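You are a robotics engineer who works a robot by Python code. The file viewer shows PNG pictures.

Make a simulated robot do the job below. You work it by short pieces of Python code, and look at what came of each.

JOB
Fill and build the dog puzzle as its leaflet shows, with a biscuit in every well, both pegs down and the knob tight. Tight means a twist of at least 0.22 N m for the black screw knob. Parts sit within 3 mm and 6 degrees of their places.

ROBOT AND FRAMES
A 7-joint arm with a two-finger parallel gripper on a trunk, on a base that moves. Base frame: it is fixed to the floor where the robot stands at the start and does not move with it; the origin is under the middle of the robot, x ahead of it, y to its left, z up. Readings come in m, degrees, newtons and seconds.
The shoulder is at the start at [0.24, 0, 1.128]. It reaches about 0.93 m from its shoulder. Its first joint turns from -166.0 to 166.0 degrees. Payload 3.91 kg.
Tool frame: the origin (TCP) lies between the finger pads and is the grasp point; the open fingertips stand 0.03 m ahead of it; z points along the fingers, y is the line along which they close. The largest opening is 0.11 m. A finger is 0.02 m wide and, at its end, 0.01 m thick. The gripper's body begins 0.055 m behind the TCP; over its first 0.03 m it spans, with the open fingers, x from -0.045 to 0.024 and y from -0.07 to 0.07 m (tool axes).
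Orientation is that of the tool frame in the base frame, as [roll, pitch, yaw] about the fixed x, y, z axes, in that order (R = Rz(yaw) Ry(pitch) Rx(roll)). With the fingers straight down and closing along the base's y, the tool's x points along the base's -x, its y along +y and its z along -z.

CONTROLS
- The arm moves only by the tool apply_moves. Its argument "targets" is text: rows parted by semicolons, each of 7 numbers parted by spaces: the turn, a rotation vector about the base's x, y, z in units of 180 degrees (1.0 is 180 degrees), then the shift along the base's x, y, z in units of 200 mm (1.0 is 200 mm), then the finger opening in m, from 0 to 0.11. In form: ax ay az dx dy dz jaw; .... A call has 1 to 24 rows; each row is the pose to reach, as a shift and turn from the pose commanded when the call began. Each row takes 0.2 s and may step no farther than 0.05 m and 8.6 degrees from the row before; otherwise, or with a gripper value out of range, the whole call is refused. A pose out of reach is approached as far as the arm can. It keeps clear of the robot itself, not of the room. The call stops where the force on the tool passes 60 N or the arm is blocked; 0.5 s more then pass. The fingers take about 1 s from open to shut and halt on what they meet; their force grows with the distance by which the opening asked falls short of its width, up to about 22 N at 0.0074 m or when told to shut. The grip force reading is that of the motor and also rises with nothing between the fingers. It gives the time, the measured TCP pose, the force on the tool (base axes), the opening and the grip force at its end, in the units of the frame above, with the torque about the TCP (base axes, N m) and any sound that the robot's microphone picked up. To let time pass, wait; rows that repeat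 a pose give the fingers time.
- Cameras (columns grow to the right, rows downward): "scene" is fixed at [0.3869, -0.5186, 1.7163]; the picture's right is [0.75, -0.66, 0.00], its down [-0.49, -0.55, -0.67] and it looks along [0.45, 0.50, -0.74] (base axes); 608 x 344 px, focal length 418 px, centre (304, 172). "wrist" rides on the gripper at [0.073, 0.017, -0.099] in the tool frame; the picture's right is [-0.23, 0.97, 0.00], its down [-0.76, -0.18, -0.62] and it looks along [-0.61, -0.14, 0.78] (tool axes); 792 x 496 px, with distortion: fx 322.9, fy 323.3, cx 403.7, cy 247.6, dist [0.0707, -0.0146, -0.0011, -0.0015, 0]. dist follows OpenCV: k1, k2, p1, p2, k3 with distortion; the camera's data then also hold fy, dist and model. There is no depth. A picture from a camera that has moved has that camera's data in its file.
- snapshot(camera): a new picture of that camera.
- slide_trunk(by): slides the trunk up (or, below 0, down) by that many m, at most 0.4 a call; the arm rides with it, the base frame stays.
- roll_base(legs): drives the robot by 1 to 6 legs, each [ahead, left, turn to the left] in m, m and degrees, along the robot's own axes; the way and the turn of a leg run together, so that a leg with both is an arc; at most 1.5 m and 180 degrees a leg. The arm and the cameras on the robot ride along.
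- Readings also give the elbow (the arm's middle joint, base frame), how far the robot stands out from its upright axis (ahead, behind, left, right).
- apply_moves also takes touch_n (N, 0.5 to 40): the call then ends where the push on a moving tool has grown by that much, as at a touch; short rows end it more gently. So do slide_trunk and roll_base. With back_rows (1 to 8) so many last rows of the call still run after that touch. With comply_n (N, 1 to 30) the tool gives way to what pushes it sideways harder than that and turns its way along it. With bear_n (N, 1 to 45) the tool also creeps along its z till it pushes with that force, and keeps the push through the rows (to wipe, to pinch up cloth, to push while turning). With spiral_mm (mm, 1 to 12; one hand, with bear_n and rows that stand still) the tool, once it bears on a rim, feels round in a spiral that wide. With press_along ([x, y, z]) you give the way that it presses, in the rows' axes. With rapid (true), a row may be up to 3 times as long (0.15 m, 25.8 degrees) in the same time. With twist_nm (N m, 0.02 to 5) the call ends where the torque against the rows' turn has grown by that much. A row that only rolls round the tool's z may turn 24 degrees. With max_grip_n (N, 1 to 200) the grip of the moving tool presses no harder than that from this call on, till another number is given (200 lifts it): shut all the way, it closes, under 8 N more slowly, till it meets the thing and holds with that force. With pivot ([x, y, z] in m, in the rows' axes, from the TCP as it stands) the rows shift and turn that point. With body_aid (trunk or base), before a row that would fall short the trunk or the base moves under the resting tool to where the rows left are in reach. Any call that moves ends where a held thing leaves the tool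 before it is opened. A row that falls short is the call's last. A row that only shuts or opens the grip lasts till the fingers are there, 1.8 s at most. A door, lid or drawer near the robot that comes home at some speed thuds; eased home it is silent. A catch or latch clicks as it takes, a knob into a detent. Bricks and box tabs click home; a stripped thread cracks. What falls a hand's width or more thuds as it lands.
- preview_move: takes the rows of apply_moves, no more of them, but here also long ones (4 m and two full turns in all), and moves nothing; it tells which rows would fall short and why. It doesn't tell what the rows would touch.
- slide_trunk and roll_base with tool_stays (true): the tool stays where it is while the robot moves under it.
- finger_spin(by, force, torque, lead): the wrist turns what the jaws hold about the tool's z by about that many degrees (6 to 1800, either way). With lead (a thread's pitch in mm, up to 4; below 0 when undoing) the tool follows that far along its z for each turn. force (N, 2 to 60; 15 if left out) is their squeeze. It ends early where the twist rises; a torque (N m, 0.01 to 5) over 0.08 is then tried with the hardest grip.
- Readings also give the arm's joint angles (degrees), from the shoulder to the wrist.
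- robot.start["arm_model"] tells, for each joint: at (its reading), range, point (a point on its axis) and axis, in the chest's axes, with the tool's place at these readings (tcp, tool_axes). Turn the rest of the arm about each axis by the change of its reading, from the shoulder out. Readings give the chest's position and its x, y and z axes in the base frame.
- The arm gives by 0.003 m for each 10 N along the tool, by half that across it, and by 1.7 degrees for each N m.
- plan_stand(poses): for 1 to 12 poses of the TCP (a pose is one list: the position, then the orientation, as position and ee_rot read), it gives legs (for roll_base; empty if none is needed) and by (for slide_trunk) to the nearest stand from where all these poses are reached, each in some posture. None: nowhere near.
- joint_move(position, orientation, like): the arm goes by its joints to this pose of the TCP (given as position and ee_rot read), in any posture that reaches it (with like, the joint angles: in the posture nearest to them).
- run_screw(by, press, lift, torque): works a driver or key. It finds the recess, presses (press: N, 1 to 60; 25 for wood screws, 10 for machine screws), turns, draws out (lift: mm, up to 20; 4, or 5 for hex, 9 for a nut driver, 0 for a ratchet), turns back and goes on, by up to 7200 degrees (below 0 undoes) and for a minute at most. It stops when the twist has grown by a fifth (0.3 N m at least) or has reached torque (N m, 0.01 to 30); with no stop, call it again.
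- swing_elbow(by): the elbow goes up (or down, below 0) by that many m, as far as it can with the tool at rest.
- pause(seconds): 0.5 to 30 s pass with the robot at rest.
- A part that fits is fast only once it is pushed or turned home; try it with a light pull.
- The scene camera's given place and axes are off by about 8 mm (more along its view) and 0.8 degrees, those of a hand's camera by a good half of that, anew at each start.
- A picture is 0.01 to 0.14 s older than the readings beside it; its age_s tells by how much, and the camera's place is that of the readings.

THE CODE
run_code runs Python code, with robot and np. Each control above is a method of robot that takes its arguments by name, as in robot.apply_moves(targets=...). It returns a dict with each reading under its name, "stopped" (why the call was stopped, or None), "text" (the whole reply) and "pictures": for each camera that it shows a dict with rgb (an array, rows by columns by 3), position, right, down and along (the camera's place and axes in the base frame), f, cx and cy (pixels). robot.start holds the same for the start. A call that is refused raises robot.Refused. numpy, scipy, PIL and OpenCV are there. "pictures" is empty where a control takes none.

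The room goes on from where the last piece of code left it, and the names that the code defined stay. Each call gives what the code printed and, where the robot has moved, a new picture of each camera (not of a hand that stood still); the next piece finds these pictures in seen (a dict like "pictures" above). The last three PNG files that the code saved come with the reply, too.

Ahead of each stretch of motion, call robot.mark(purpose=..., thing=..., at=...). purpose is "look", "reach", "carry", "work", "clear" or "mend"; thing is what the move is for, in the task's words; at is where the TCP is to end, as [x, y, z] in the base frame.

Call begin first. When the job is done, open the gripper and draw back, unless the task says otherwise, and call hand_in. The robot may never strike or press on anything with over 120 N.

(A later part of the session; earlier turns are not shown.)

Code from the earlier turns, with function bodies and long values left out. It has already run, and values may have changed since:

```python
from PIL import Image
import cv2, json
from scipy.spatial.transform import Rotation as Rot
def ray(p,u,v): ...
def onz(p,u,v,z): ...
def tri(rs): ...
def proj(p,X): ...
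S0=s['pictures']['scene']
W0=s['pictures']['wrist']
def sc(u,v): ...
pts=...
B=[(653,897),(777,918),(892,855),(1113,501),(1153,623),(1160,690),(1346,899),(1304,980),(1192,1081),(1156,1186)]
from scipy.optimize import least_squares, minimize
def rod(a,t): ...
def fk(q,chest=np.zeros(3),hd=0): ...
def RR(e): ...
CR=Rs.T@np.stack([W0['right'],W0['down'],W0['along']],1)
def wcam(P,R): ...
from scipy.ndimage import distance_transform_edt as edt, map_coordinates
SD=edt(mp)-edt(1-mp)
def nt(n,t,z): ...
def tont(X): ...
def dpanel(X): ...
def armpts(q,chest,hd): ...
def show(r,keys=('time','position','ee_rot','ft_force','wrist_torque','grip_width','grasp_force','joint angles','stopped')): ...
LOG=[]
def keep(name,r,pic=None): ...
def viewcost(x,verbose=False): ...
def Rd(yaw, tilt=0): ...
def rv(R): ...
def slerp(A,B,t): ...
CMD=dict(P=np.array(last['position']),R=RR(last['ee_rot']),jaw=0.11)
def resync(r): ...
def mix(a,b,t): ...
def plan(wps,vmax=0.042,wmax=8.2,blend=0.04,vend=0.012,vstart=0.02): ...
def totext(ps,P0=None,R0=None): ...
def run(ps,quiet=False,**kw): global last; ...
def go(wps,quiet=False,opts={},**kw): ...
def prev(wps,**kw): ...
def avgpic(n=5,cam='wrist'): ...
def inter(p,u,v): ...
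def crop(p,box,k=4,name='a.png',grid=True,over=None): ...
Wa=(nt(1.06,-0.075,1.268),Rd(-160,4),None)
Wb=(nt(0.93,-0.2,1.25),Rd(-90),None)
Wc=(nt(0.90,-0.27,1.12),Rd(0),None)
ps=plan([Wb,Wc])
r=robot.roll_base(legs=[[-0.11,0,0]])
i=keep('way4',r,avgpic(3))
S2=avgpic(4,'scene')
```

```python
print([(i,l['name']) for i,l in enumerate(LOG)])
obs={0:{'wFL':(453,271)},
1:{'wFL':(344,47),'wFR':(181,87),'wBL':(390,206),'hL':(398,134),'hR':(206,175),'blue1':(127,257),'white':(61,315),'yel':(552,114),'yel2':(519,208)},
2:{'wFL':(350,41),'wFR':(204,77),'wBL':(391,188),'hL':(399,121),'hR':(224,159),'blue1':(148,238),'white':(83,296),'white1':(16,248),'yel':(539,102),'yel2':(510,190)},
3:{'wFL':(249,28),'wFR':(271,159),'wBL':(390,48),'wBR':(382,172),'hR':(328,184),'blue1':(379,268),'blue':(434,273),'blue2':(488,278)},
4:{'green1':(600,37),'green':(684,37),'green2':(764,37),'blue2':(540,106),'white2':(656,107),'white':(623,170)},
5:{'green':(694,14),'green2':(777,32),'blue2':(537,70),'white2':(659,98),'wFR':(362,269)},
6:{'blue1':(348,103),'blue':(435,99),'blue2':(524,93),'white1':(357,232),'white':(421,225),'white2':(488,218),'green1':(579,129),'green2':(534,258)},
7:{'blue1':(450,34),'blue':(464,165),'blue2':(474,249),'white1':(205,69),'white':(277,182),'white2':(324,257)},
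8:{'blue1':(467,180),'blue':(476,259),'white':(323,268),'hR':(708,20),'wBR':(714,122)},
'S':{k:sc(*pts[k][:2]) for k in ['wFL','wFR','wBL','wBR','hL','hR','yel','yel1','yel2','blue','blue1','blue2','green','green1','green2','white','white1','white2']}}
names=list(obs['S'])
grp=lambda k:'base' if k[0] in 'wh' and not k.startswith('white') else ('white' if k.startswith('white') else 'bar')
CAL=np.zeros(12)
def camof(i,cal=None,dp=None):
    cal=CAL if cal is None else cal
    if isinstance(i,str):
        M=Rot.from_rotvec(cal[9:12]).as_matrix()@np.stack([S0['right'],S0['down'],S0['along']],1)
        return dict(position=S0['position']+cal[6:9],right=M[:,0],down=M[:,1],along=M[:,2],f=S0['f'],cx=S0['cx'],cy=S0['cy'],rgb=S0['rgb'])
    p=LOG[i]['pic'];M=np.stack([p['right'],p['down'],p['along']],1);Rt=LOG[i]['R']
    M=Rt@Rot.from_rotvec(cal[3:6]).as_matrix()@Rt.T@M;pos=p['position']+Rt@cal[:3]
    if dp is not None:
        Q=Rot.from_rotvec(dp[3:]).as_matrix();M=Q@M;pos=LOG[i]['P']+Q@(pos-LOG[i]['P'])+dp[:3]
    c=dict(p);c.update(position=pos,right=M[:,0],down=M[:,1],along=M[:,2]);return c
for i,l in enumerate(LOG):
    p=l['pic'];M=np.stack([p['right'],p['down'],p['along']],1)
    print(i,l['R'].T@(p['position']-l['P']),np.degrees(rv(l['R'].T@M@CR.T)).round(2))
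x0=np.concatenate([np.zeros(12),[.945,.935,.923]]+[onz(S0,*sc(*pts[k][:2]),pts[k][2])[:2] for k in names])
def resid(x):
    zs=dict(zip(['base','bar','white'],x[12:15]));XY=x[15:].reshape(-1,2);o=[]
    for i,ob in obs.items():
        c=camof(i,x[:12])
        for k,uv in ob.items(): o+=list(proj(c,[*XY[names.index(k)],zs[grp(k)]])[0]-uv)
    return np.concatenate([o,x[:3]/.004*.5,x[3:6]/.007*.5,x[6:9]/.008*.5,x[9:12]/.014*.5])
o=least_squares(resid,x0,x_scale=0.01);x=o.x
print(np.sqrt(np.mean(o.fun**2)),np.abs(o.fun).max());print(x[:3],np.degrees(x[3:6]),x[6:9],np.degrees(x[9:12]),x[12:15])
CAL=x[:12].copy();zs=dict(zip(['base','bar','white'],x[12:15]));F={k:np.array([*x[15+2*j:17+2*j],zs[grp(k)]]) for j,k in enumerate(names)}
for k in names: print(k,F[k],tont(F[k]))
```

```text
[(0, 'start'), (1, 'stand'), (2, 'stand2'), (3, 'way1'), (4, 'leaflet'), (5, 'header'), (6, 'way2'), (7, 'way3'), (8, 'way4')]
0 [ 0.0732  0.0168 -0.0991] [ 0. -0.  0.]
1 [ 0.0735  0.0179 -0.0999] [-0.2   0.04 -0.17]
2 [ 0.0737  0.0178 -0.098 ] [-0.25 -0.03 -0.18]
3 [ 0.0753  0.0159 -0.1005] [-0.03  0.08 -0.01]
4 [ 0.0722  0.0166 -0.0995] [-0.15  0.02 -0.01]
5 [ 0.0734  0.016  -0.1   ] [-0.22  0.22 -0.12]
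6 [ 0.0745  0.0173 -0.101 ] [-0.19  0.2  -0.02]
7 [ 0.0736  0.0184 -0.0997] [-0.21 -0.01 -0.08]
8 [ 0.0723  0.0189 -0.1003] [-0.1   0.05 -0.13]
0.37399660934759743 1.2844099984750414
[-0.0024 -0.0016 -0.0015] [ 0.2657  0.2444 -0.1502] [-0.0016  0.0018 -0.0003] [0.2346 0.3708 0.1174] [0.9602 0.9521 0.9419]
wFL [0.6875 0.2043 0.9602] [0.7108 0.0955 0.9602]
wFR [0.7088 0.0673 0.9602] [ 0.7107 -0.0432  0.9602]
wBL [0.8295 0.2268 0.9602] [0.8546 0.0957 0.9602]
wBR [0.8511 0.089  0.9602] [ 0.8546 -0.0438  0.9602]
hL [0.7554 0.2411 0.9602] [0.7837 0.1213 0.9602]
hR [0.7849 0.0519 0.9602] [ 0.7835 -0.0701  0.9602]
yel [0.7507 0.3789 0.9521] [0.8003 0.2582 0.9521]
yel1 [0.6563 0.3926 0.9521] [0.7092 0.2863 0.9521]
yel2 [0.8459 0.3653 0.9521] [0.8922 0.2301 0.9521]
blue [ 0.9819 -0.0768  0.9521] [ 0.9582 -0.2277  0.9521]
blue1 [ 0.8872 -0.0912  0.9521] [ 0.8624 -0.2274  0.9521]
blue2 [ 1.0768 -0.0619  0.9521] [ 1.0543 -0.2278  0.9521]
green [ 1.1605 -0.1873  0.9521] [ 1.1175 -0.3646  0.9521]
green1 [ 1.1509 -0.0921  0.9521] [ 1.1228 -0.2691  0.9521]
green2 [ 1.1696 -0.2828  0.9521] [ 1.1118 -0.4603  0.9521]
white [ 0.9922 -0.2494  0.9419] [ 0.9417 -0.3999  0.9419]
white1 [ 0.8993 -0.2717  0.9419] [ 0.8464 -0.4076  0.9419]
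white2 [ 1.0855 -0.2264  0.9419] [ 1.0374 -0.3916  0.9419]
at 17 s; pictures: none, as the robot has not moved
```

```python
cps=[l['R'].T@(l['pic']['position']-l['P']) for l in LOG];CPm=np.mean(cps,0)
CRm=Rot.from_matrix([l['R'].T@np.stack([l['pic'][k] for k in('right','down','along')],1) for l in LOG]).mean().as_matrix()
print(CPm,CRm.T)
CPm=np.array([0.0735,0.0172,-0.0997])
def toolpose(i):
    l=LOG[i];p=l['pic'];M=Rot.from_matrix(np.stack([p['right'],p['down'],p['along']],1)).as_matrix()
    R2=M@CRm.T;R=slerp(l['R'],R2,.5);P2=p['position']-R@CPm
    return (l['P']+P2)/2,R
DP={}
def campose(P,R,cal=None):
    cal=CAL if cal is None else cal
    M=R@Rot.from_rotvec(cal[3:6]).as_matrix()@CRm
    return dict(position=P+R@(CPm+cal[:3]),right=M[:,0],down=M[:,1],along=M[:,2],f=W0['f'],fy=W0['fy'],cx=W0['cx'],cy=W0['cy'],dist=W0['dist'])
TP={}
def tp(i,dp=None):
    if i not in TP: TP[i]=toolpose(i)
    P,R=TP[i];dp=DP.get(i,np.zeros(6)) if dp is None else dp
    return P+dp[:3],Rot.from_rotvec(dp[3:]).as_matrix()@R
def camof(i,cal=None,dp=None):
    cal=CAL if cal is None else cal
    if isinstance(i,str):
        M=Rot.from_rotvec(cal[9:12]).as_matrix()@Rot.from_matrix(np.stack([S0['right'],S0['down'],S0['along']],1)).as_matrix()
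        return dict(position=S0['position']+cal[6:9],right=M[:,0],down=M[:,1],along=M[:,2],f=S0['f'],cx=S0['cx'],cy=S0['cy'],rgb=SC[i]['rgb'])
    c=campose(*tp(i,dp),cal);c['rgb']=LOG[i]['pic']['rgb'];return c
SC={'S':S2}
def circ(C,r,n=48,a0=0,a1=360):
    a=np.radians(np.linspace(a0,a1,n,endpoint=(a1-a0)<360));return np.array(C)+r*np.stack([np.cos(a),np.sin(a),0*a],1)
def isfinger(rgb,uv):
    return np.zeros(len(uv),bool)
def edges(c,X,Xo,w=2.5,thr=6,use_mask=None):
    # X: model points, Xo: the same moved a little outward; gives edge pixels near them
    uv=proj(c,X);tg=np.gradient(uv,axis=0);nn=np.stack([tg[:,1],-tg[:,0]],1);nn/=np.linalg.norm(nn,axis=1)[:,None]+1e-12
    sg=np.sign(np.sum(nn*(proj(c,Xo)-uv),1));nn*=sg[:,None]
    ss=np.arange(-w-1,w+1.01,0.25);S=uv[:,None,:]+ss[None,:,None]*nn[:,None,:]
    img=c['rgb'].astype(np.float32);H,Wd=img.shape[:2]
    V=cv2.remap(img,S[...,0].astype(np.float32),S[...,1].astype(np.float32),cv2.INTER_CUBIC)
    g=np.linalg.norm(V[:,8:]-V[:,:-8],axis=2)/2;g=(g[:,:-2]+g[:,1:-1]*2+g[:,2:])/4;sm=ss[5:-5]
    k=g.argmax(1);ok=(k>0)&(k<len(sm)-1);k=np.clip(k,1,len(sm)-2);ii=np.arange(len(k))
    a,b,d=g[ii,k-1],g[ii,k],g[ii,k+1];off=sm[k]+0.25*np.clip(0.5*(a-d)/(a-2*b+d-1e-9),-1,1)
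    E=uv+off[:,None]*nn;ok&=(b>thr)&(E[:,0]>3)&(E[:,1]>3)&(E[:,0]<Wd-4)&(E[:,1]<H-4)
    if use_mask is not None:
        ok&=map_coordinates(use_mask,[np.clip(uv[:,1]+300,0,1095),np.clip(uv[:,0]+300,0,1391)],order=1)>4
    ok&=((X-c['position'])@c['along'])>0.02
    return E,ok
def norm_uv(c,E):
    E=np.asarray(E,float).reshape(-1,1,2)
    if 'dist' in c:
        K=np.array([[c['f'],0,c['cx']],[0,c['fy'],c['cy']],[0,0,1.]])
        return cv2.undistortPointsIter(E,K,np.array(c['dist'],float),None,None,(3,40,1e-10))[:,0]
    return (E[:,0]-[c['cx'],c['cy']])/c['f']
def back(c,xy,z):
    d=xy[:,:1]*c['right']+xy[:,1:]*c['down']+c['along'];return c['position']+d*((z-c['position'][2])/d[:,2:3])
def cres(c,xy,C,r):
    X=back(c,xy,C[2]);d=X[:,:2]-C[:2];l=np.linalg.norm(d,axis=1)
    e=1/c['f'];gx=np.linalg.norm(back(c,xy+[e,0],C[2])[:,:2]-C[:2],axis=1)-l;gy=np.linalg.norm(back(c,xy+[0,e],C[2])[:,:2]-C[:2],axis=1)-l
    return (l-r)/np.sqrt(gx**2+gy**2+1e-12)
def fitc(c,C,r,w=3,free_r=True,msk=None,arc=(0,360),thr=6,n=48,it=3):
    C=np.array(C,float)
    for k in range(it):
        E,ok=edges(c,circ(C,r,n,*arc),circ(C,r*1.05,n,*arc),w if k==0 else max(1.5,w/2**k),thr,msk)
        if ok.sum()<10: return None
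        xy=norm_uv(c,E[ok])
        o=least_squares(lambda x:cres(c,xy,np.array([x[0],x[1],C[2]]),x[2] if free_r else r),[C[0],C[1],r],loss='cauchy',f_scale=0.4,x_scale=1e-3)
        C[:2]=o.x[:2]
        if free_r: r=o.x[2]
    good=np.abs(o.fun)<0.7
    return dict(C=C,r=r,E=E[ok][good],xy=xy[good],n=int(good.sum()),rms=float(np.sqrt(np.mean(o.fun[good]**2))) if good.any() else 9)
RAD={}
for k in names: RAD[k]=0.0175 if k[:2] in('wF','wB') else (0.0075 if k in('yel','blue','green','white') else 0.0052)
for b in ('yel','blue','green'):
    for j in '12': F[b+'w'+j]=F[b]+(F[b+j]-F[b])*0.5;RAD[b+'w'+j]=0.0175
c=camof(7);crop(c,(380,0,530,280),5,'a.png',over=[(proj(c,circ(F[k],RAD[k])),(255,0,0)) for k in F if k.startswith('blue')])
for i in (1,3,4,6,7,8):
    c=camof(i)
    for k in F:
        uv=proj(c,F[k])[0]
        if not(0<uv[0]<792 and 0<uv[1]<496) or (F[k]-c['position'])@c['along']<0.05 or SD[int(uv[1])+300,int(uv[0])+300]<5: continue
        f=fitc(c,F[k],RAD[k],4,msk=SD)
        if f and f['n']>36: print(i,k,((f['C']-F[k])*1000).round(1)[:2],round(f['r']*1000,2),f['n'],round(f['rms'],2))
```

```text
[ 0.0735  0.0173 -0.0998] [[-0.2275  0.9738 -0.0007]
 [-0.7615 -0.1783 -0.6231]
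 [-0.6069 -0.1412  0.7821]]
1 wFL [ 0.9 -0.3] 18.7 48 0.11
1 wFR [ 0.8 -1.1] 18.67 48 0.1
1 wBL [ 0.7 -1. ] 18.62 48 0.06
1 hL [-0.1 -0.6] 5.52 48 0.06
1 hR [-0.4 -0.6] 5.45 48 0.07
1 yel [ 0.2 -0.5] 8.41 48 0.08
1 yel2 [-0.4 -1.1] 5.93 48 0.05
1 blue1 [-0.6 -0.7] 5.73 48 0.07
1 white [-0.7 -1.2] 8.11 48 0.08
1 white2 [-1.  -1.4] 5.46 48 0.07
1 yelw1 [-5.9  0.5] 18.78 48 0.11
1 bluew1 [-6.6 -1.6] 18.52 48 0.09
3 wFL [ 1.1 -0.4] 18.71 48 0.09
3 wFR [ 1.2 -1.6] 18.6 48 0.09
3 wBL [ 1.4 -0.8] 18.68 48 0.07
3 wBR [ 1.2 -1. ] 18.57 48 0.08
3 hR [ 0.3 -0.8] 5.35 48 0.07
3 blue [ 0.5 -0.6] 8.01 48 0.07
3 blue1 [ 0.5 -1. ] 5.54 48 0.08
3 blue2 [ 0.3 -0.8] 5.32 48 0.06
3 bluew1 [-5.4 -1.6] 18.46 48 0.09
3 bluew2 [6.2 0.3] 18.46 48 0.08
4 blue2 [ 1. -0.] 5.78 48 0.06
4 green [ 0.9 -0.1] 8.35 48 0.09
4 green1 [ 1.  -0.4] 5.94 48 0.06
4 green2 [1.1 0.4] 5.94 48 0.09
4 white2 [ 1.  -0.1] 5.78 48 0.06
4 greenw1 [0.3 5.7] 18.68 48 0.1
4 greenw2 [ 1.6 -5.8] 18.67 48 0.09
6 blue [-0.1 -0.7] 8.33 48 0.07
6 blue1 [-0.4 -1.2] 5.94 48 0.08
6 blue2 [-0.1 -0.5] 5.99 48 0.14
6 green1 [ 0.  -0.7] 5.91 48 0.05
6 green2 [ 0.5 -1. ] 5.65 48 0.07
6 white [-0.1 -1.6] 8.16 48 0.08
6 white1 [-0.4 -2.3] 5.78 48 0.06
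6 white2 [ 0.  -1.3] 5.84 48 0.07
6 bluew2 [5.7 0.4] 18.76 48 0.11
6 greenw2 [ 0.8 -7. ] 18.63 48 0.08
7 blue [-0.1 -0.8] 8.38 48 0.08
7 blue1 [ 0.2 -0.9] 6.05 48 0.1
7 blue2 [-0.7 -1. ] 5.91 48 0.07
7 white [-0.2 -0.8] 8.36 48 0.08
7 white1 [-0.1 -1.2] 6.07 48 0.07
7 white2 [-0.5 -1.1] 5.82 48 0.09
7 bluew2 [5.3 0. ] 18.76 48 0.1
8 wBR [ 0.9 -0.9] 18.82 48 0.09
8 hR [-0.1 -0.7] 5.66 48 0.08
8 blue [ 0.9 -0.6] 8.33 48 0.07
8 blue1 [ 0.5 -1.1] 6.01 48 0.06
8 white [ 0.9 -1.7] 8.26 48 0.08
8 bluew1 [-5.4 -1.9] 18.81 48 0.11
at 17 s; pictures: a.png
```

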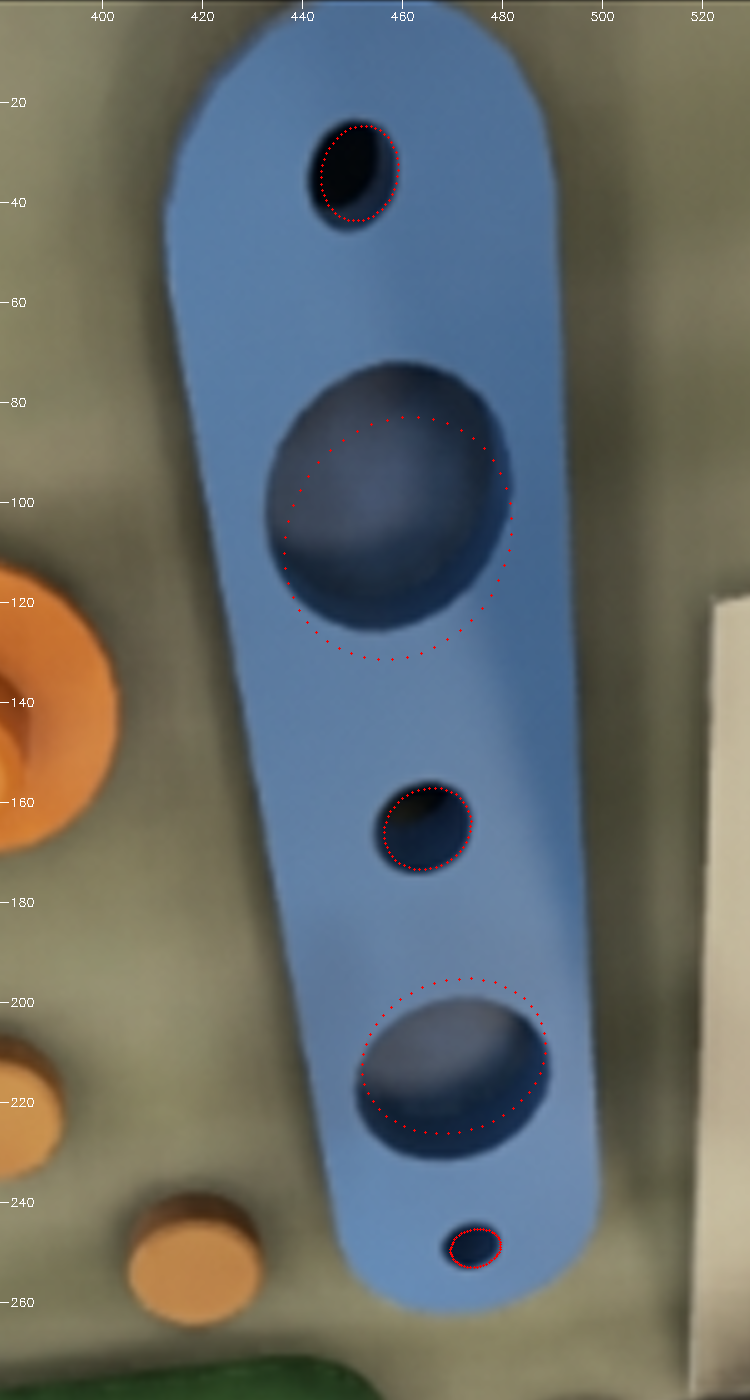

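```python
for b in ('yel','blue','green'):
    for j in '12': F[b+'w'+j]=F[b]+(F[b+j]-F[b])*0.054/0.096
for k in F:
    RAD[k]=0.0187 if RAD[k]>0.017 else (0.0083 if RAD[k]>0.007 else 0.0057)
GR={k:grp(k) for k in F}
for j,b in enumerate(B):
    k=f'b{j}';F[k]=onz(camof('S'),*sc(b[0],b[1]),0.942);RAD[k]=0.0145;GR[k]='bisc'
for j in '1234':
    k='cap'+j;F[k]=onz(camof('S'),*sc(*pts[k][:2]),0.94)
ims=[]
for i,box in ((8,(40,0,600,280)),(6,(130,0,690,280))):
    c=camof(i);ims.append(crop(c,box,3,None,over=[(proj(c,circ(F[k],RAD[k],30)),(255,0,0)) for k in RAD]+[(proj(c,circ(F['cap'+j],0.026,40)),(0,0,255)) for j in '1234']))
Image.fromarray(np.vstack(ims)).save('a.png')
```

```text
at 17 s; pictures: a.png
```

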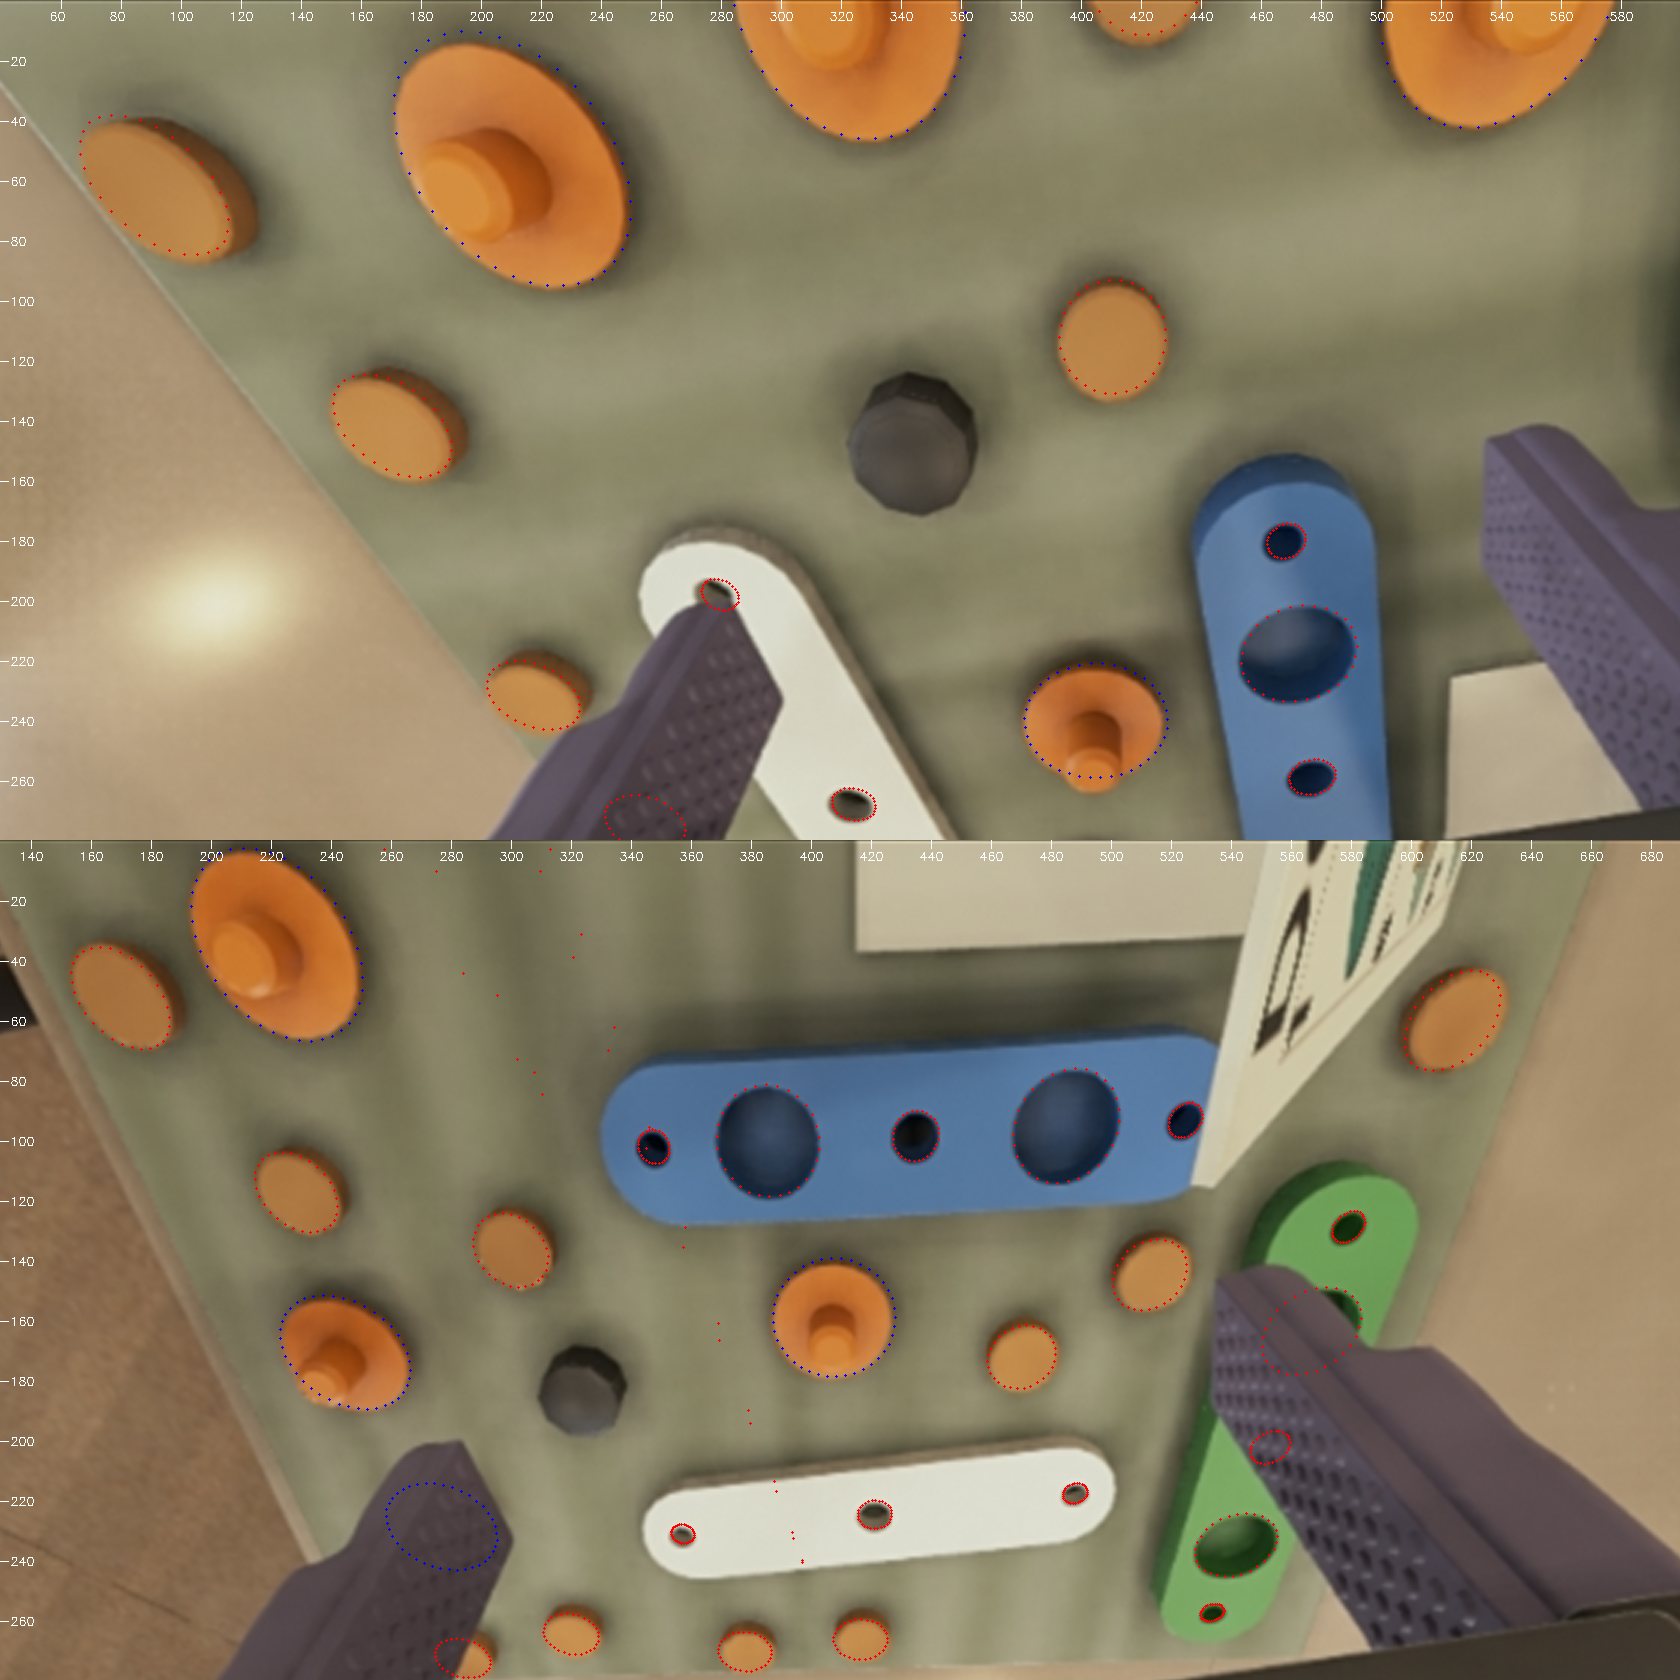

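```python
OBS={}
def measure(i,keys,msk=SD,w=3,nmin=40,verbose=False):
    c=camof(i);H,Wd=c['rgb'].shape[:2];ob={}
    for k in keys:
        if (F[k]-c['position'])@c['along']<0.05: continue
        d=F[k]-c['position']
        if np.degrees(np.arccos(d@c['along']/np.linalg.norm(d)))>60: continue
        uv=proj(c,F[k])[0]
        if not(0<uv[0]<Wd and 0<uv[1]<H): continue
        if msk is not None and msk[int(uv[1])+300,int(uv[0])+300]<5: continue
        rp=RAD[k]/np.linalg.norm(d)*c['f']
        f=fitc(c,F[k],RAD[k],min(w,max(1.5,rp*0.7)),msk=msk,thr=8)
        if f and f['n']>=nmin and abs(f['r']-RAD[k])<0.001 and f['rms']<0.25 and np.linalg.norm(proj(c,f['C'])[0]-uv)<2*w:
            ob[k]=proj(c,f['C'])[0]
            if verbose: print(i,k,((f['C']-F[k])*1000).round(1)[:2],round(f['r']*1000,2),f['n'],round(f['rms'],2))
    return ob
for i in list(range(9)): OBS[i]=measure(i,list(RAD))
OBS['S']=measure('S',[k for k in RAD if GR[k]!='bisc' and k not in('yel1',)],None,2)
for i in OBS: print(i,list(OBS[i]))
ZG=dict(base=.9602,bar=.9521,white=.9419,bisc=.942)
def bundle(sp=0.0005,sr=0.08,verbose=True):
    global CAL
    ks=sorted({k for ob in OBS.values() for k in ob});ids=[i for i in OBS if not isinstance(i,str) and OBS[i]];gs=list(ZG)
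    x0=np.concatenate([CAL,[ZG[g] for g in gs]]+[F[k][:2] for k in ks]+[DP.get(i,np.zeros(6)) for i in ids])
    n0=12+len(gs);n1=n0+2*len(ks)
    ix={i:(np.array([ks.index(k) for k in ob]),np.array(list(ob.values())),np.array([0.3 if GR[k]=='bisc' or isinstance(i,str) else 0.12 for k in ob])) for i,ob in OBS.items() if ob}
    gi=np.array([gs.index(GR[k]) for k in ks])
    def res(x):
        X=np.c_[x[n0:n1].reshape(-1,2),x[12:n0][gi]];D=x[n1:].reshape(-1,6);o=[]
        for i,(j,uv,sg) in ix.items():
            c=camof(i,x[:12],None if isinstance(i,str) else D[ids.index(i)])
            o.append(((proj(c,X[j])-uv)/sg[:,None]).ravel())
        return np.concatenate(o+[x[:3]/.003,x[3:6]/.005,x[6:9]/.008,x[9:12]/.014,(D[:,:3]/sp).ravel(),(D[:,3:]/np.radians(sr)).ravel()])
    o=least_squares(res,x0,x_scale=1e-3,loss='soft_l1',f_scale=2);x=o.x
    CAL=x[:12].copy()
    for j,g in enumerate(gs): ZG[g]=x[12+j]
    for j,k in enumerate(ks): F[k]=np.array([*x[n0+2*j:n0+2*j+2],ZG[GR[k]]])
    for j,i in enumerate(ids): DP[i]=x[n1+6*j:n1+6*j+6]
    sd=np.sqrt(np.diag(np.linalg.inv(o.jac.T@o.jac)))
    if verbose:
        print('rms',np.sqrt(np.mean(o.fun**2)).round(2),'max',np.abs(o.fun).max().round(1),'cal mm',(x[:3]*1e3).round(2),'+-',(sd[:3]*1e3).round(2),'deg',np.degrees(x[3:6]).round(3),'+-',np.degrees(sd[3:6]).round(3))
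        print({g:round(z,4) for g,z in ZG.items()},(sd[12:n0]*1e3).round(2))
        for i in ids: print(i,(DP[i][:3]*1e3).round(2),np.degrees(DP[i][3:]).round(2))
bundle()
for i in list(range(9)): OBS[i]=measure(i,list(RAD),w=2)
bundle()
for k in F: print(k,F[k],tont(F[k]))
```

```text
0 ['wFL']
1 ['wFL', 'wFR', 'wBL', 'hL', 'hR', 'yel', 'yel2', 'blue1', 'white', 'white2', 'yelw1', 'bluew1', 'b0', 'b2']
2 ['wFL', 'wFR', 'wBL', 'hL', 'hR', 'yel', 'yel2', 'blue1', 'white', 'white1', 'white2', 'yelw1', 'bluew1', 'b0', 'b1', 'b2', 'b6']
3 ['wFL', 'wFR', 'wBL', 'wBR', 'hR', 'blue', 'blue1', 'blue2', 'bluew1', 'bluew2', 'b2']
4 ['blue2', 'green', 'green1', 'green2', 'white2', 'greenw1', 'greenw2', 'b4', 'b5', 'b6']
5 ['wFR', 'yel1', 'blue2', 'green', 'green2', 'white2', 'yelw1', 'greenw2', 'b0', 'b1', 'b4', 'b6']
6 ['blue', 'blue1', 'blue2', 'green1', 'green2', 'white', 'white1', 'white2', 'bluew1', 'bluew2', 'greenw2', 'b0', 'b1', 'b2', 'b3', 'b7', 'b8']
7 ['blue', 'blue1', 'blue2', 'white', 'white1', 'white2', 'bluew1', 'bluew2', 'b4', 'b5', 'b6', 'b7']
8 ['wBR', 'hR', 'blue', 'blue1', 'white', 'bluew1', 'b2', 'b9']
S ['wFL', 'wFR', 'wBR', 'hL', 'yel', 'yel2', 'blue1', 'blue2', 'green', 'green1', 'green2', 'white', 'white1', 'white2', 'yelw1', 'yelw2', 'bluew1', 'greenw1', 'greenw2']
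rms 0.42 max 2.4 cal mm [-2.85 -1.74 -0.8 ] +- [0.36 0.36 2.47] deg [ 0.193  0.271 -0.142] +- [0.038 0.041 0.062]
{'base': np.float64(0.9592), 'bar': np.float64(0.9509), 'white': np.float64(0.9407), 'bisc': np.float64(0.9405)} [2.45 2.45 2.46 2.46]
0 [ 0.34 -0.29  0.32] [-0.02 -0.06 -0.03]
1 [-0.1   0.04  0.51] [-0.02 -0.    0.07]
2 [0.07 0.63 0.38] [-0.02  0.02  0.05]
3 [-0.29  0.12 -0.21] [ 0.    0.01 -0.01]
4 [-0.12  0.2  -0.02] [ 0.    0.03 -0.01]
5 [ 0.22 -0.25  0.21] [ 0.03 -0.04  0.02]
6 [ 0.03 -0.12 -1.2 ] [ 0.02 -0.05 -0.07]
7 [-0.22 -0.36  0.41] [ 0.03 -0.03  0.03]
8 [ 0.08  0.09 -0.99] [-0.    0.05 -0.03]
rms 0.41 max 2.4 cal mm [-2.85 -1.74 -0.76] +- [0.36 0.36 2.47] deg [ 0.193  0.271 -0.142] +- [0.038 0.041 0.062]
{'base': np.float64(0.9591), 'bar': np.float64(0.9509), 'white': np.float64(0.9407), 'bisc': np.float64(0.9405)} [2.44 2.45 2.46 2.46]
0 [ 0.34 -0.29  0.32] [-0.02 -0.06 -0.03]
1 [-0.1   0.04  0.52] [-0.02 -0.    0.07]
2 [0.07 0.63 0.38] [-0.02  0.02  0.05]
3 [-0.29  0.12 -0.21] [ 0.    0.01 -0.02]
4 [-0.11  0.18 -0.03] [ 0.    0.03 -0.01]
5 [ 0.21 -0.22  0.21] [ 0.03 -0.05  0.02]
6 [ 0.04 -0.12 -1.19] [ 0.02 -0.05 -0.07]
7 [-0.23 -0.36  0.41] [ 0.03 -0.03  0.03]
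8 [ 0.08  0.09 -0.99] [-0.    0.05 -0.03]
wFL [0.6887 0.204  0.9591] [0.712  0.095  0.9591]
wFR [0.7101 0.0659 0.9591] [ 0.7118 -0.0447  0.9591]
wBL [0.8308 0.226  0.9591] [0.8558 0.0948 0.9591]
wBR [0.8522 0.088  0.9591] [ 0.8556 -0.0449  0.9591]
hL [0.7558 0.2407 0.9591] [0.784  0.1208 0.9591]
hR [0.7852 0.0512 0.9591] [ 0.7836 -0.0709  0.9591]
yel [0.7513 0.3791 0.9509] [0.8009 0.2583 0.9509]
yel1 [0.6562 0.3931 0.9509] [0.7092 0.2869 0.9509]
yel2 [0.8461 0.3649 0.9509] [0.8924 0.2296 0.9509]
blue [ 0.9823 -0.0775  0.9509] [ 0.9585 -0.2285  0.9509]
blue1 [ 0.8876 -0.0922  0.9509] [ 0.8627 -0.2284  0.9509]
blue2 [ 1.0771 -0.0627  0.9509] [ 1.0544 -0.2286  0.9509]
green [ 1.1607 -0.1886  0.9509] [ 1.1175 -0.3659  0.9509]
green1 [ 1.1512 -0.0932  0.9509] [ 1.1229 -0.2702  0.9509]
green2 [ 1.1701 -0.2838  0.9509] [ 1.1121 -0.4615  0.9509]
white [ 0.9925 -0.2506  0.9407] [ 0.9418 -0.4011  0.9407]
white1 [ 0.8995 -0.2733  0.9407] [ 0.8464 -0.4092  0.9407]
white2 [ 1.0856 -0.2277  0.9407] [ 1.0373 -0.3929  0.9407]
yelw1 [0.6978 0.3869 0.9509] [0.7493 0.2743 0.9509]
yelw2 [0.8046 0.3713 0.9509] [0.8523 0.2423 0.9509]
bluew1 [ 0.929  -0.0858  0.9509] [ 0.9045 -0.2284  0.9509]
bluew2 [ 1.0355 -0.0691  0.9509] [ 1.0123 -0.2285  0.9509]
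greenw1 [ 1.1554 -0.1349  0.9509] [ 1.1206 -0.312   0.9509]
greenw2 [ 1.166  -0.2422  0.9509] [ 1.1145 -0.4196  0.9509]
b0 [ 0.7095 -0.0704  0.9405] [ 0.6901 -0.1794  0.9405]
b1 [ 0.7521 -0.1285  0.9405] [ 0.7232 -0.2433  0.9405]
b2 [ 0.8307 -0.1401  0.9405] [ 0.799  -0.2669  0.9405]
b3 [ 1.1622 -0.0269  0.9405] [ 1.144  -0.2063  0.9405]
b4 [ 1.089  -0.1215  0.9405] [ 1.0571 -0.2885  0.9405]
b5 [ 1.0452 -0.1623  0.9405] [ 1.0075 -0.3221  0.9405]
b6 [ 0.9979 -0.3316  0.9405] [ 0.9345 -0.482   0.9405]
b7 [ 0.9366 -0.3473  0.9405] [ 0.8716 -0.488   0.9405]
b8 [ 0.8425 -0.3459  0.9405] [ 0.7788 -0.4721  0.9405]
b9 [ 0.7839 -0.3695  0.9405] [ 0.7173 -0.4863  0.9405]
cap1 [ 0.7625 -0.0499  0.94  ] [ 0.7456 -0.1672  0.94  ]
cap2 [ 0.7541 -0.195   0.94  ] [ 0.7148 -0.3094  0.94  ]
cap3 [ 0.7818 -0.2835  0.94  ] [ 0.7286 -0.4011  0.94  ]
cap4 [ 0.961  -0.1539  0.94  ] [ 0.9257 -0.3007  0.94  ]
at 17 s; pictures: none, as the robot has not moved
```

```python
ct=campose(np.zeros(3),np.eye(3))
for uv,y in (((283.5,200),-.055),((300.3,233),-.055),((535,146),.055),((534,187),.055)):
    o,d=ray(ct,*uv);print(uv,o+d*(y-o[1])/d[1])
def fit3(C,r,views,w=2.5,arc=None,msk=SD,fix=(),thr=6):
    x=np.array([*C,r],float)
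    for it in range(3):
        data=[]
        for i in views:
            c=camof(i);a=(0,360)
            if arc is not None:
                az=np.degrees(np.arctan2(*(c['position']-x[:3])[[1,0]]));a=(az+arc[0],az+arc[1])
            E,ok=edges(c,circ(x[:3],x[3],40,*a),circ(x[:3],x[3]*1.05,40,*a),max(1.25,w/1.5**it),thr,None if isinstance(i,str) else msk)
            if ok.sum()>5: data.append((c,norm_uv(c,E[ok])))
        x0=x.copy();wt=np.array([1e6 if j in fix else 1 for j in range(4)])
        o=least_squares(lambda x:np.concatenate([cres(c,xy,x[:3],x[3]) for c,xy in data]+[(x-x0)*wt]),x,loss='cauchy',f_scale=.3,x_scale=1e-3);x=o.x
    return x,round(float(np.median(np.abs(o.fun))),2),len(o.fun)
PC=(F['hL']+F['hR']+F['wFL']+F['wFR']+F['wBL']+F['wBR'])/6;print('post',PC,tont(PC))
print('stud top',tri([ray(camof(3),306.5,139),ray(camof(2),283,182.5),ray(camof(5),310.5,276.5)]))
for k,vs in (('cap1',(1,2,3,6,8)),('cap2',(3,6,8)),('cap3',(8,5,'S')),('cap4',(1,2,6,7,8))):
    print(k,fit3(F[k],0.025,vs))
print('bisc bottom',[fit3(F[k]-[0,0,.0095],0.0148,vs,1.5,(-60,60),fix=(0,1,3)) for k,vs in (('b0',(1,2)),('b2',(1,2)),('b9',(8,)),('b6',(7,)))])
print('bisc top',[fit3(F[k],0.0148,vs,1.5,(110,250),fix=(0,1)) for k,vs in (('b0',(1,2,6)),('b2',(1,2,6,8)))])
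a=crop(3,(290,90,345,150),12,None);b=crop(2,(270,130,325,190),12,None);c_=crop(5,(285,230,340,290),12,None)
d=crop(1,(55,115,165,175),6,None);e=crop(1,(60,270,170,330),6,None);f=crop(5,(475,240,585,300),6,None)
Image.fromarray(np.vstack([np.hstack([a,b,c_]),np.hstack([d,e,f])])).save('a.png')
```

```text
(283.5, 200) [ 0.0099 -0.055   0.029 ]
(300.3, 233) [-0.0084 -0.055   0.0283]
(535, 146) [0.0107 0.055  0.0277]
(534, 187) [-0.0077  0.055   0.0274]
post [0.7705 0.146  0.9591] [0.7838 0.025  0.9591]
stud top (array([0.7711, 0.145 , 1.0497]), [0.0007986801321849915, 0.0006729320745112948, 0.0006035004917449106])
cap1 (array([ 0.7637, -0.0496,  0.9409,  0.0249]), 0.13, 156)
cap2 (array([ 0.7553, -0.1949,  0.9405,  0.0249]), 0.12, 96)
cap3 (array([ 0.783 , -0.2835,  0.9402,  0.0249]), 0.11, 104)
cap4 (array([ 0.9607, -0.1547,  0.941 ,  0.0249]), 0.09, 186)
bisc bottom [(array([ 0.7095, -0.0704,  0.9294,  0.0148]), 0.24, 71), (array([ 0.8307, -0.1401,  0.9294,  0.0148]), 0.25, 75), (array([ 0.7839, -0.3695,  0.9297,  0.0148]), 0.25, 42), (array([ 0.9979, -0.3316,  0.9291,  0.0148]), 0.25, 43)]
bisc top [(array([ 0.7095, -0.0704,  0.9406,  0.0146]), 0.15, 119), (array([ 0.8307, -0.1401,  0.9414,  0.014 ]), 0.14, 161)]
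at 17 s; pictures: a.png
```

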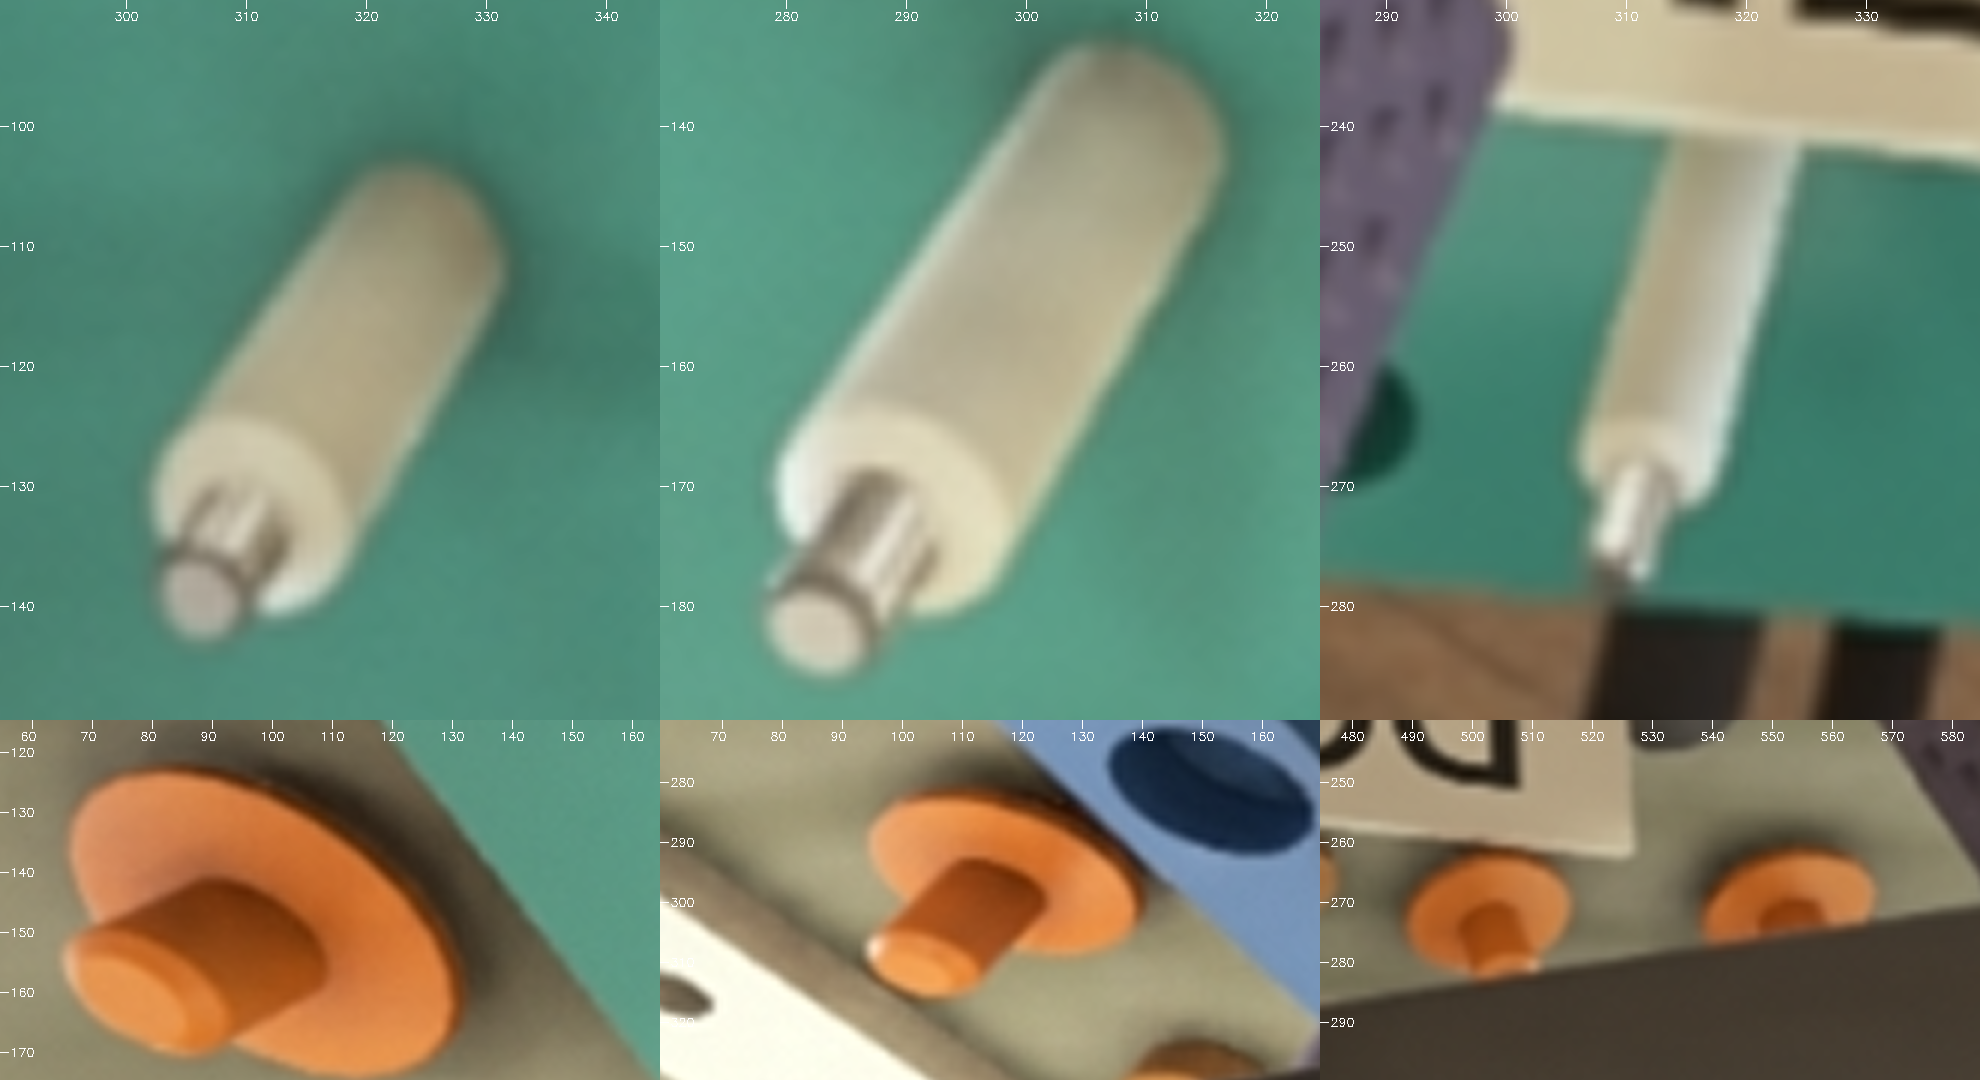

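```python
for uv in ((541,146),(552,141),(562,146),(585,168),(607,169),(700,248),(650,257),(683,258),(145,334),(400,296)):
    o,d=ray(ct,*uv);print(uv,[o+d*(x-o[0])/d[0] for x in (0.011,0.016,0.024)])
ZM=0.9293;ZB=0.959
for k,v in (('cap1',(0.7637,-0.0496)),('cap2',(0.7553,-0.1949)),('cap3',(0.783,-0.2835)),('cap4',(0.9607,-0.1547))): F[k]=np.array([*v,0.941])
def at(k,z,dn=0,dt=0):
    p=np.array(F[k] if isinstance(k,str) else k,float)[:2];return np.array([p[0],p[1],z])+nt(dn,dt,0)
robot.mark(purpose='reach',thing='biscuit',at=at('b0',ZM+0.034).tolist())
r=go([(at('b0',1.04,0.01,-0.01),Rd(0),0.052),(at('b0',1.0),Rd(0),0.052)])
i=keep('hover b0',r,avgpic(2))
ob=measure(i,list(RAD),msk=None,verbose=True)
```

```text
(541, 146) [array([0.011 , 0.0567, 0.0258]), array([0.016 , 0.0532, 0.0152]), array([ 0.024 ,  0.0477, -0.0017])]
(552, 141) [array([0.011 , 0.0615, 0.028 ]), array([0.016 , 0.0576, 0.0173]), array([0.024 , 0.0514, 0.    ])]
(562, 146) [array([0.011 , 0.063 , 0.0218]), array([0.016 , 0.059 , 0.0116]), array([ 0.024 ,  0.0526, -0.0048])]
(585, 168) [array([0.011 , 0.0632, 0.0023]), array([ 0.016 ,  0.0592, -0.0064]), array([ 0.024 ,  0.0528, -0.0201])]
(607, 169) [array([ 0.011 ,  0.0683, -0.0012]), array([ 0.016 ,  0.0639, -0.0095]), array([ 0.024 ,  0.0568, -0.0228])]
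(700, 248) [array([ 0.011 ,  0.0686, -0.042 ]), array([ 0.016 ,  0.0641, -0.0469]), array([ 0.024 ,  0.057 , -0.0548])]
(650, 257) [array([ 0.011 ,  0.0586, -0.0425]), array([ 0.016 ,  0.055 , -0.0474]), array([ 0.024 ,  0.0492, -0.0551])]
(683, 258) [array([ 0.011 ,  0.064 , -0.0443]), array([ 0.016,  0.06 , -0.049]), array([ 0.024 ,  0.0534, -0.0565])]
(145, 334) [array([ 0.011 , -0.0735, -0.0413]), array([ 0.016 , -0.066 , -0.0463]), array([ 0.024 , -0.0541, -0.0542])]
(400, 296) [array([ 0.011 ,  0.0005, -0.0428]), array([ 0.016 ,  0.0017, -0.0476]), array([ 0.024 ,  0.0037, -0.0553])]
time=18.2 | position=[0.7077, -0.0706, 0.9991] | ee_rot=[-180.0, 0.0, -171.1] | ft_force=[0.5, -0.1, 0.0] | wrist_torque=[0.01, 0.02, 0.01] | grip_width=0.0523 | grasp_force=0.2 | joint angles=[-47.9, 102.5, 86.9, 140.5, -100.5, -82.4, -92.0] | stopped=None
   > joints allow a turn about the tool's z of: [260.0, -80.0]
   nt [ 0.6883 -0.1792  0.9991] err mm [-1.8 -0.2 -0.9] deg [-0. -0.  0.] rows 6 chest z 1.1667
9 wFR [-0.3 -0.8] 18.83 48 0.13
9 b0 [-0.3 -0.6] 14.8 44 0.22
at 18 s; pictures: scene, wrist
```

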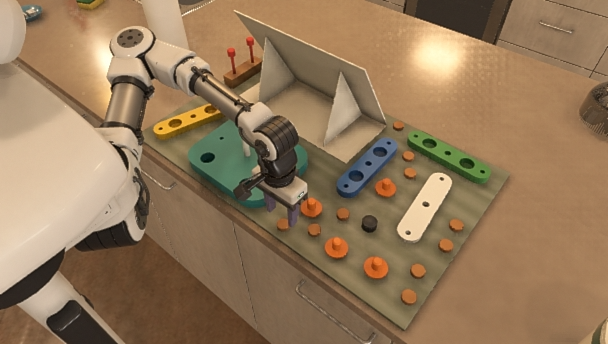

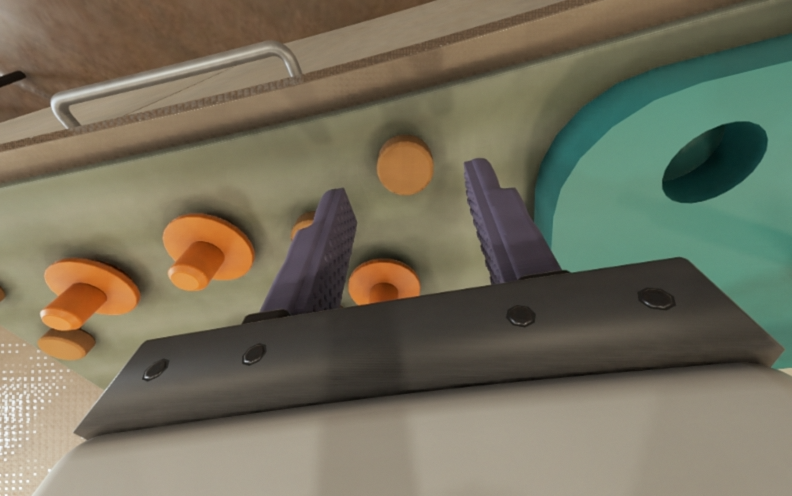

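```python
def pnp(i,ob,sp=0.0006,sr=0.07,setcmd=True,verbose=True):
    if ob:
        X=np.array([F[k] for k in ob]);uv=np.array(list(ob.values()));sg=np.array([0.5 if GR.get(k)=='bisc' else 0.2 for k in ob])[:,None]
        o=least_squares(lambda d:np.concatenate([((proj(camof(i,None,d),X)-uv)/sg).ravel(),d[:3]/sp,d[3:]/np.radians(sr)]),np.zeros(6),x_scale=1e-3,loss='soft_l1',f_scale=2)
        DP[i]=o.x
        if verbose: print('pnp',i,list(ob),(o.x[:3]*1e3).round(2),np.degrees(o.x[3:]).round(2),'max',np.abs(o.fun).max().round(1))
    P,R=tp(i)
    if verbose: print('   pose - cmd mm',((P-CMD['P'])*1e3).round(2),'deg',np.degrees(rv(R@CMD['R'].T)).round(2))
    if setcmd: CMD['P']=P;CMD['R']=slerp(CMD['R'],R,0.6)
    return P,R
def jaw(w,quiet=False,**kw):
    return run([(CMD['P'],CMD['R'],w)],quiet,**kw)
pnp(i,ob)
r=go([(at('b0',ZM+0.0345),Rd(0),0.052)])
r=jaw(0.0,max_grip_n=10)
i=keep('grip b0',r,avgpic(1))
```

```text
pnp 9 ['wFR', 'b0'] [0.14 0.55 0.23] [ 0.01 -0.    0.01] max 0.9
   pose - cmd mm [-1.21  0.96 -0.66] deg [-0.02  0.06  0.04]
time=19.0 | position=[0.7113, -0.0718, 0.9626] | ee_rot=[179.9, 0.0, -171.1] | ft_force=[-0.1, -0.2, -0.5] | wrist_torque=[0.02, -0.02, -0.01] | grip_width=0.0523 | grasp_force=0.0 | joint angles=[-46.4, 100.8, 93.4, 140.3, -94.5, -79.7, -92.9] | stopped=None
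   > joints allow a turn about the tool's z of: [260.0, -80.0]
   nt [ 0.6916 -0.181   0.9626] err mm [ 1.8 -1.4 -1.2] deg [0.1  0.02 0.  ] rows 2 chest z 1.1647
time=20.8 | position=[0.7113, -0.0718, 0.9627] | ee_rot=[179.9, 0.0, -171.1] | ft_force=[0.2, -0.4, 0.2] | wrist_torque=[-0.01, 0.0, 0.01] | grip_width=0.0291 | grasp_force=8.3 | joint angles=[-46.4, 100.8, 93.4, 140.3, -94.5, -79.7, -92.9] | stopped=None
   > mean force: [0.0, -0.13, 0.26]
   > joints allow a turn about the tool's z of: [260.0, -80.0]
   nt [ 0.6916 -0.181   0.9627] err mm [ 1.8 -1.4 -1.1] deg [0.1  0.02 0.  ] rows 1 chest z 1.1647
at 21 s; pictures: scene, wrist
```

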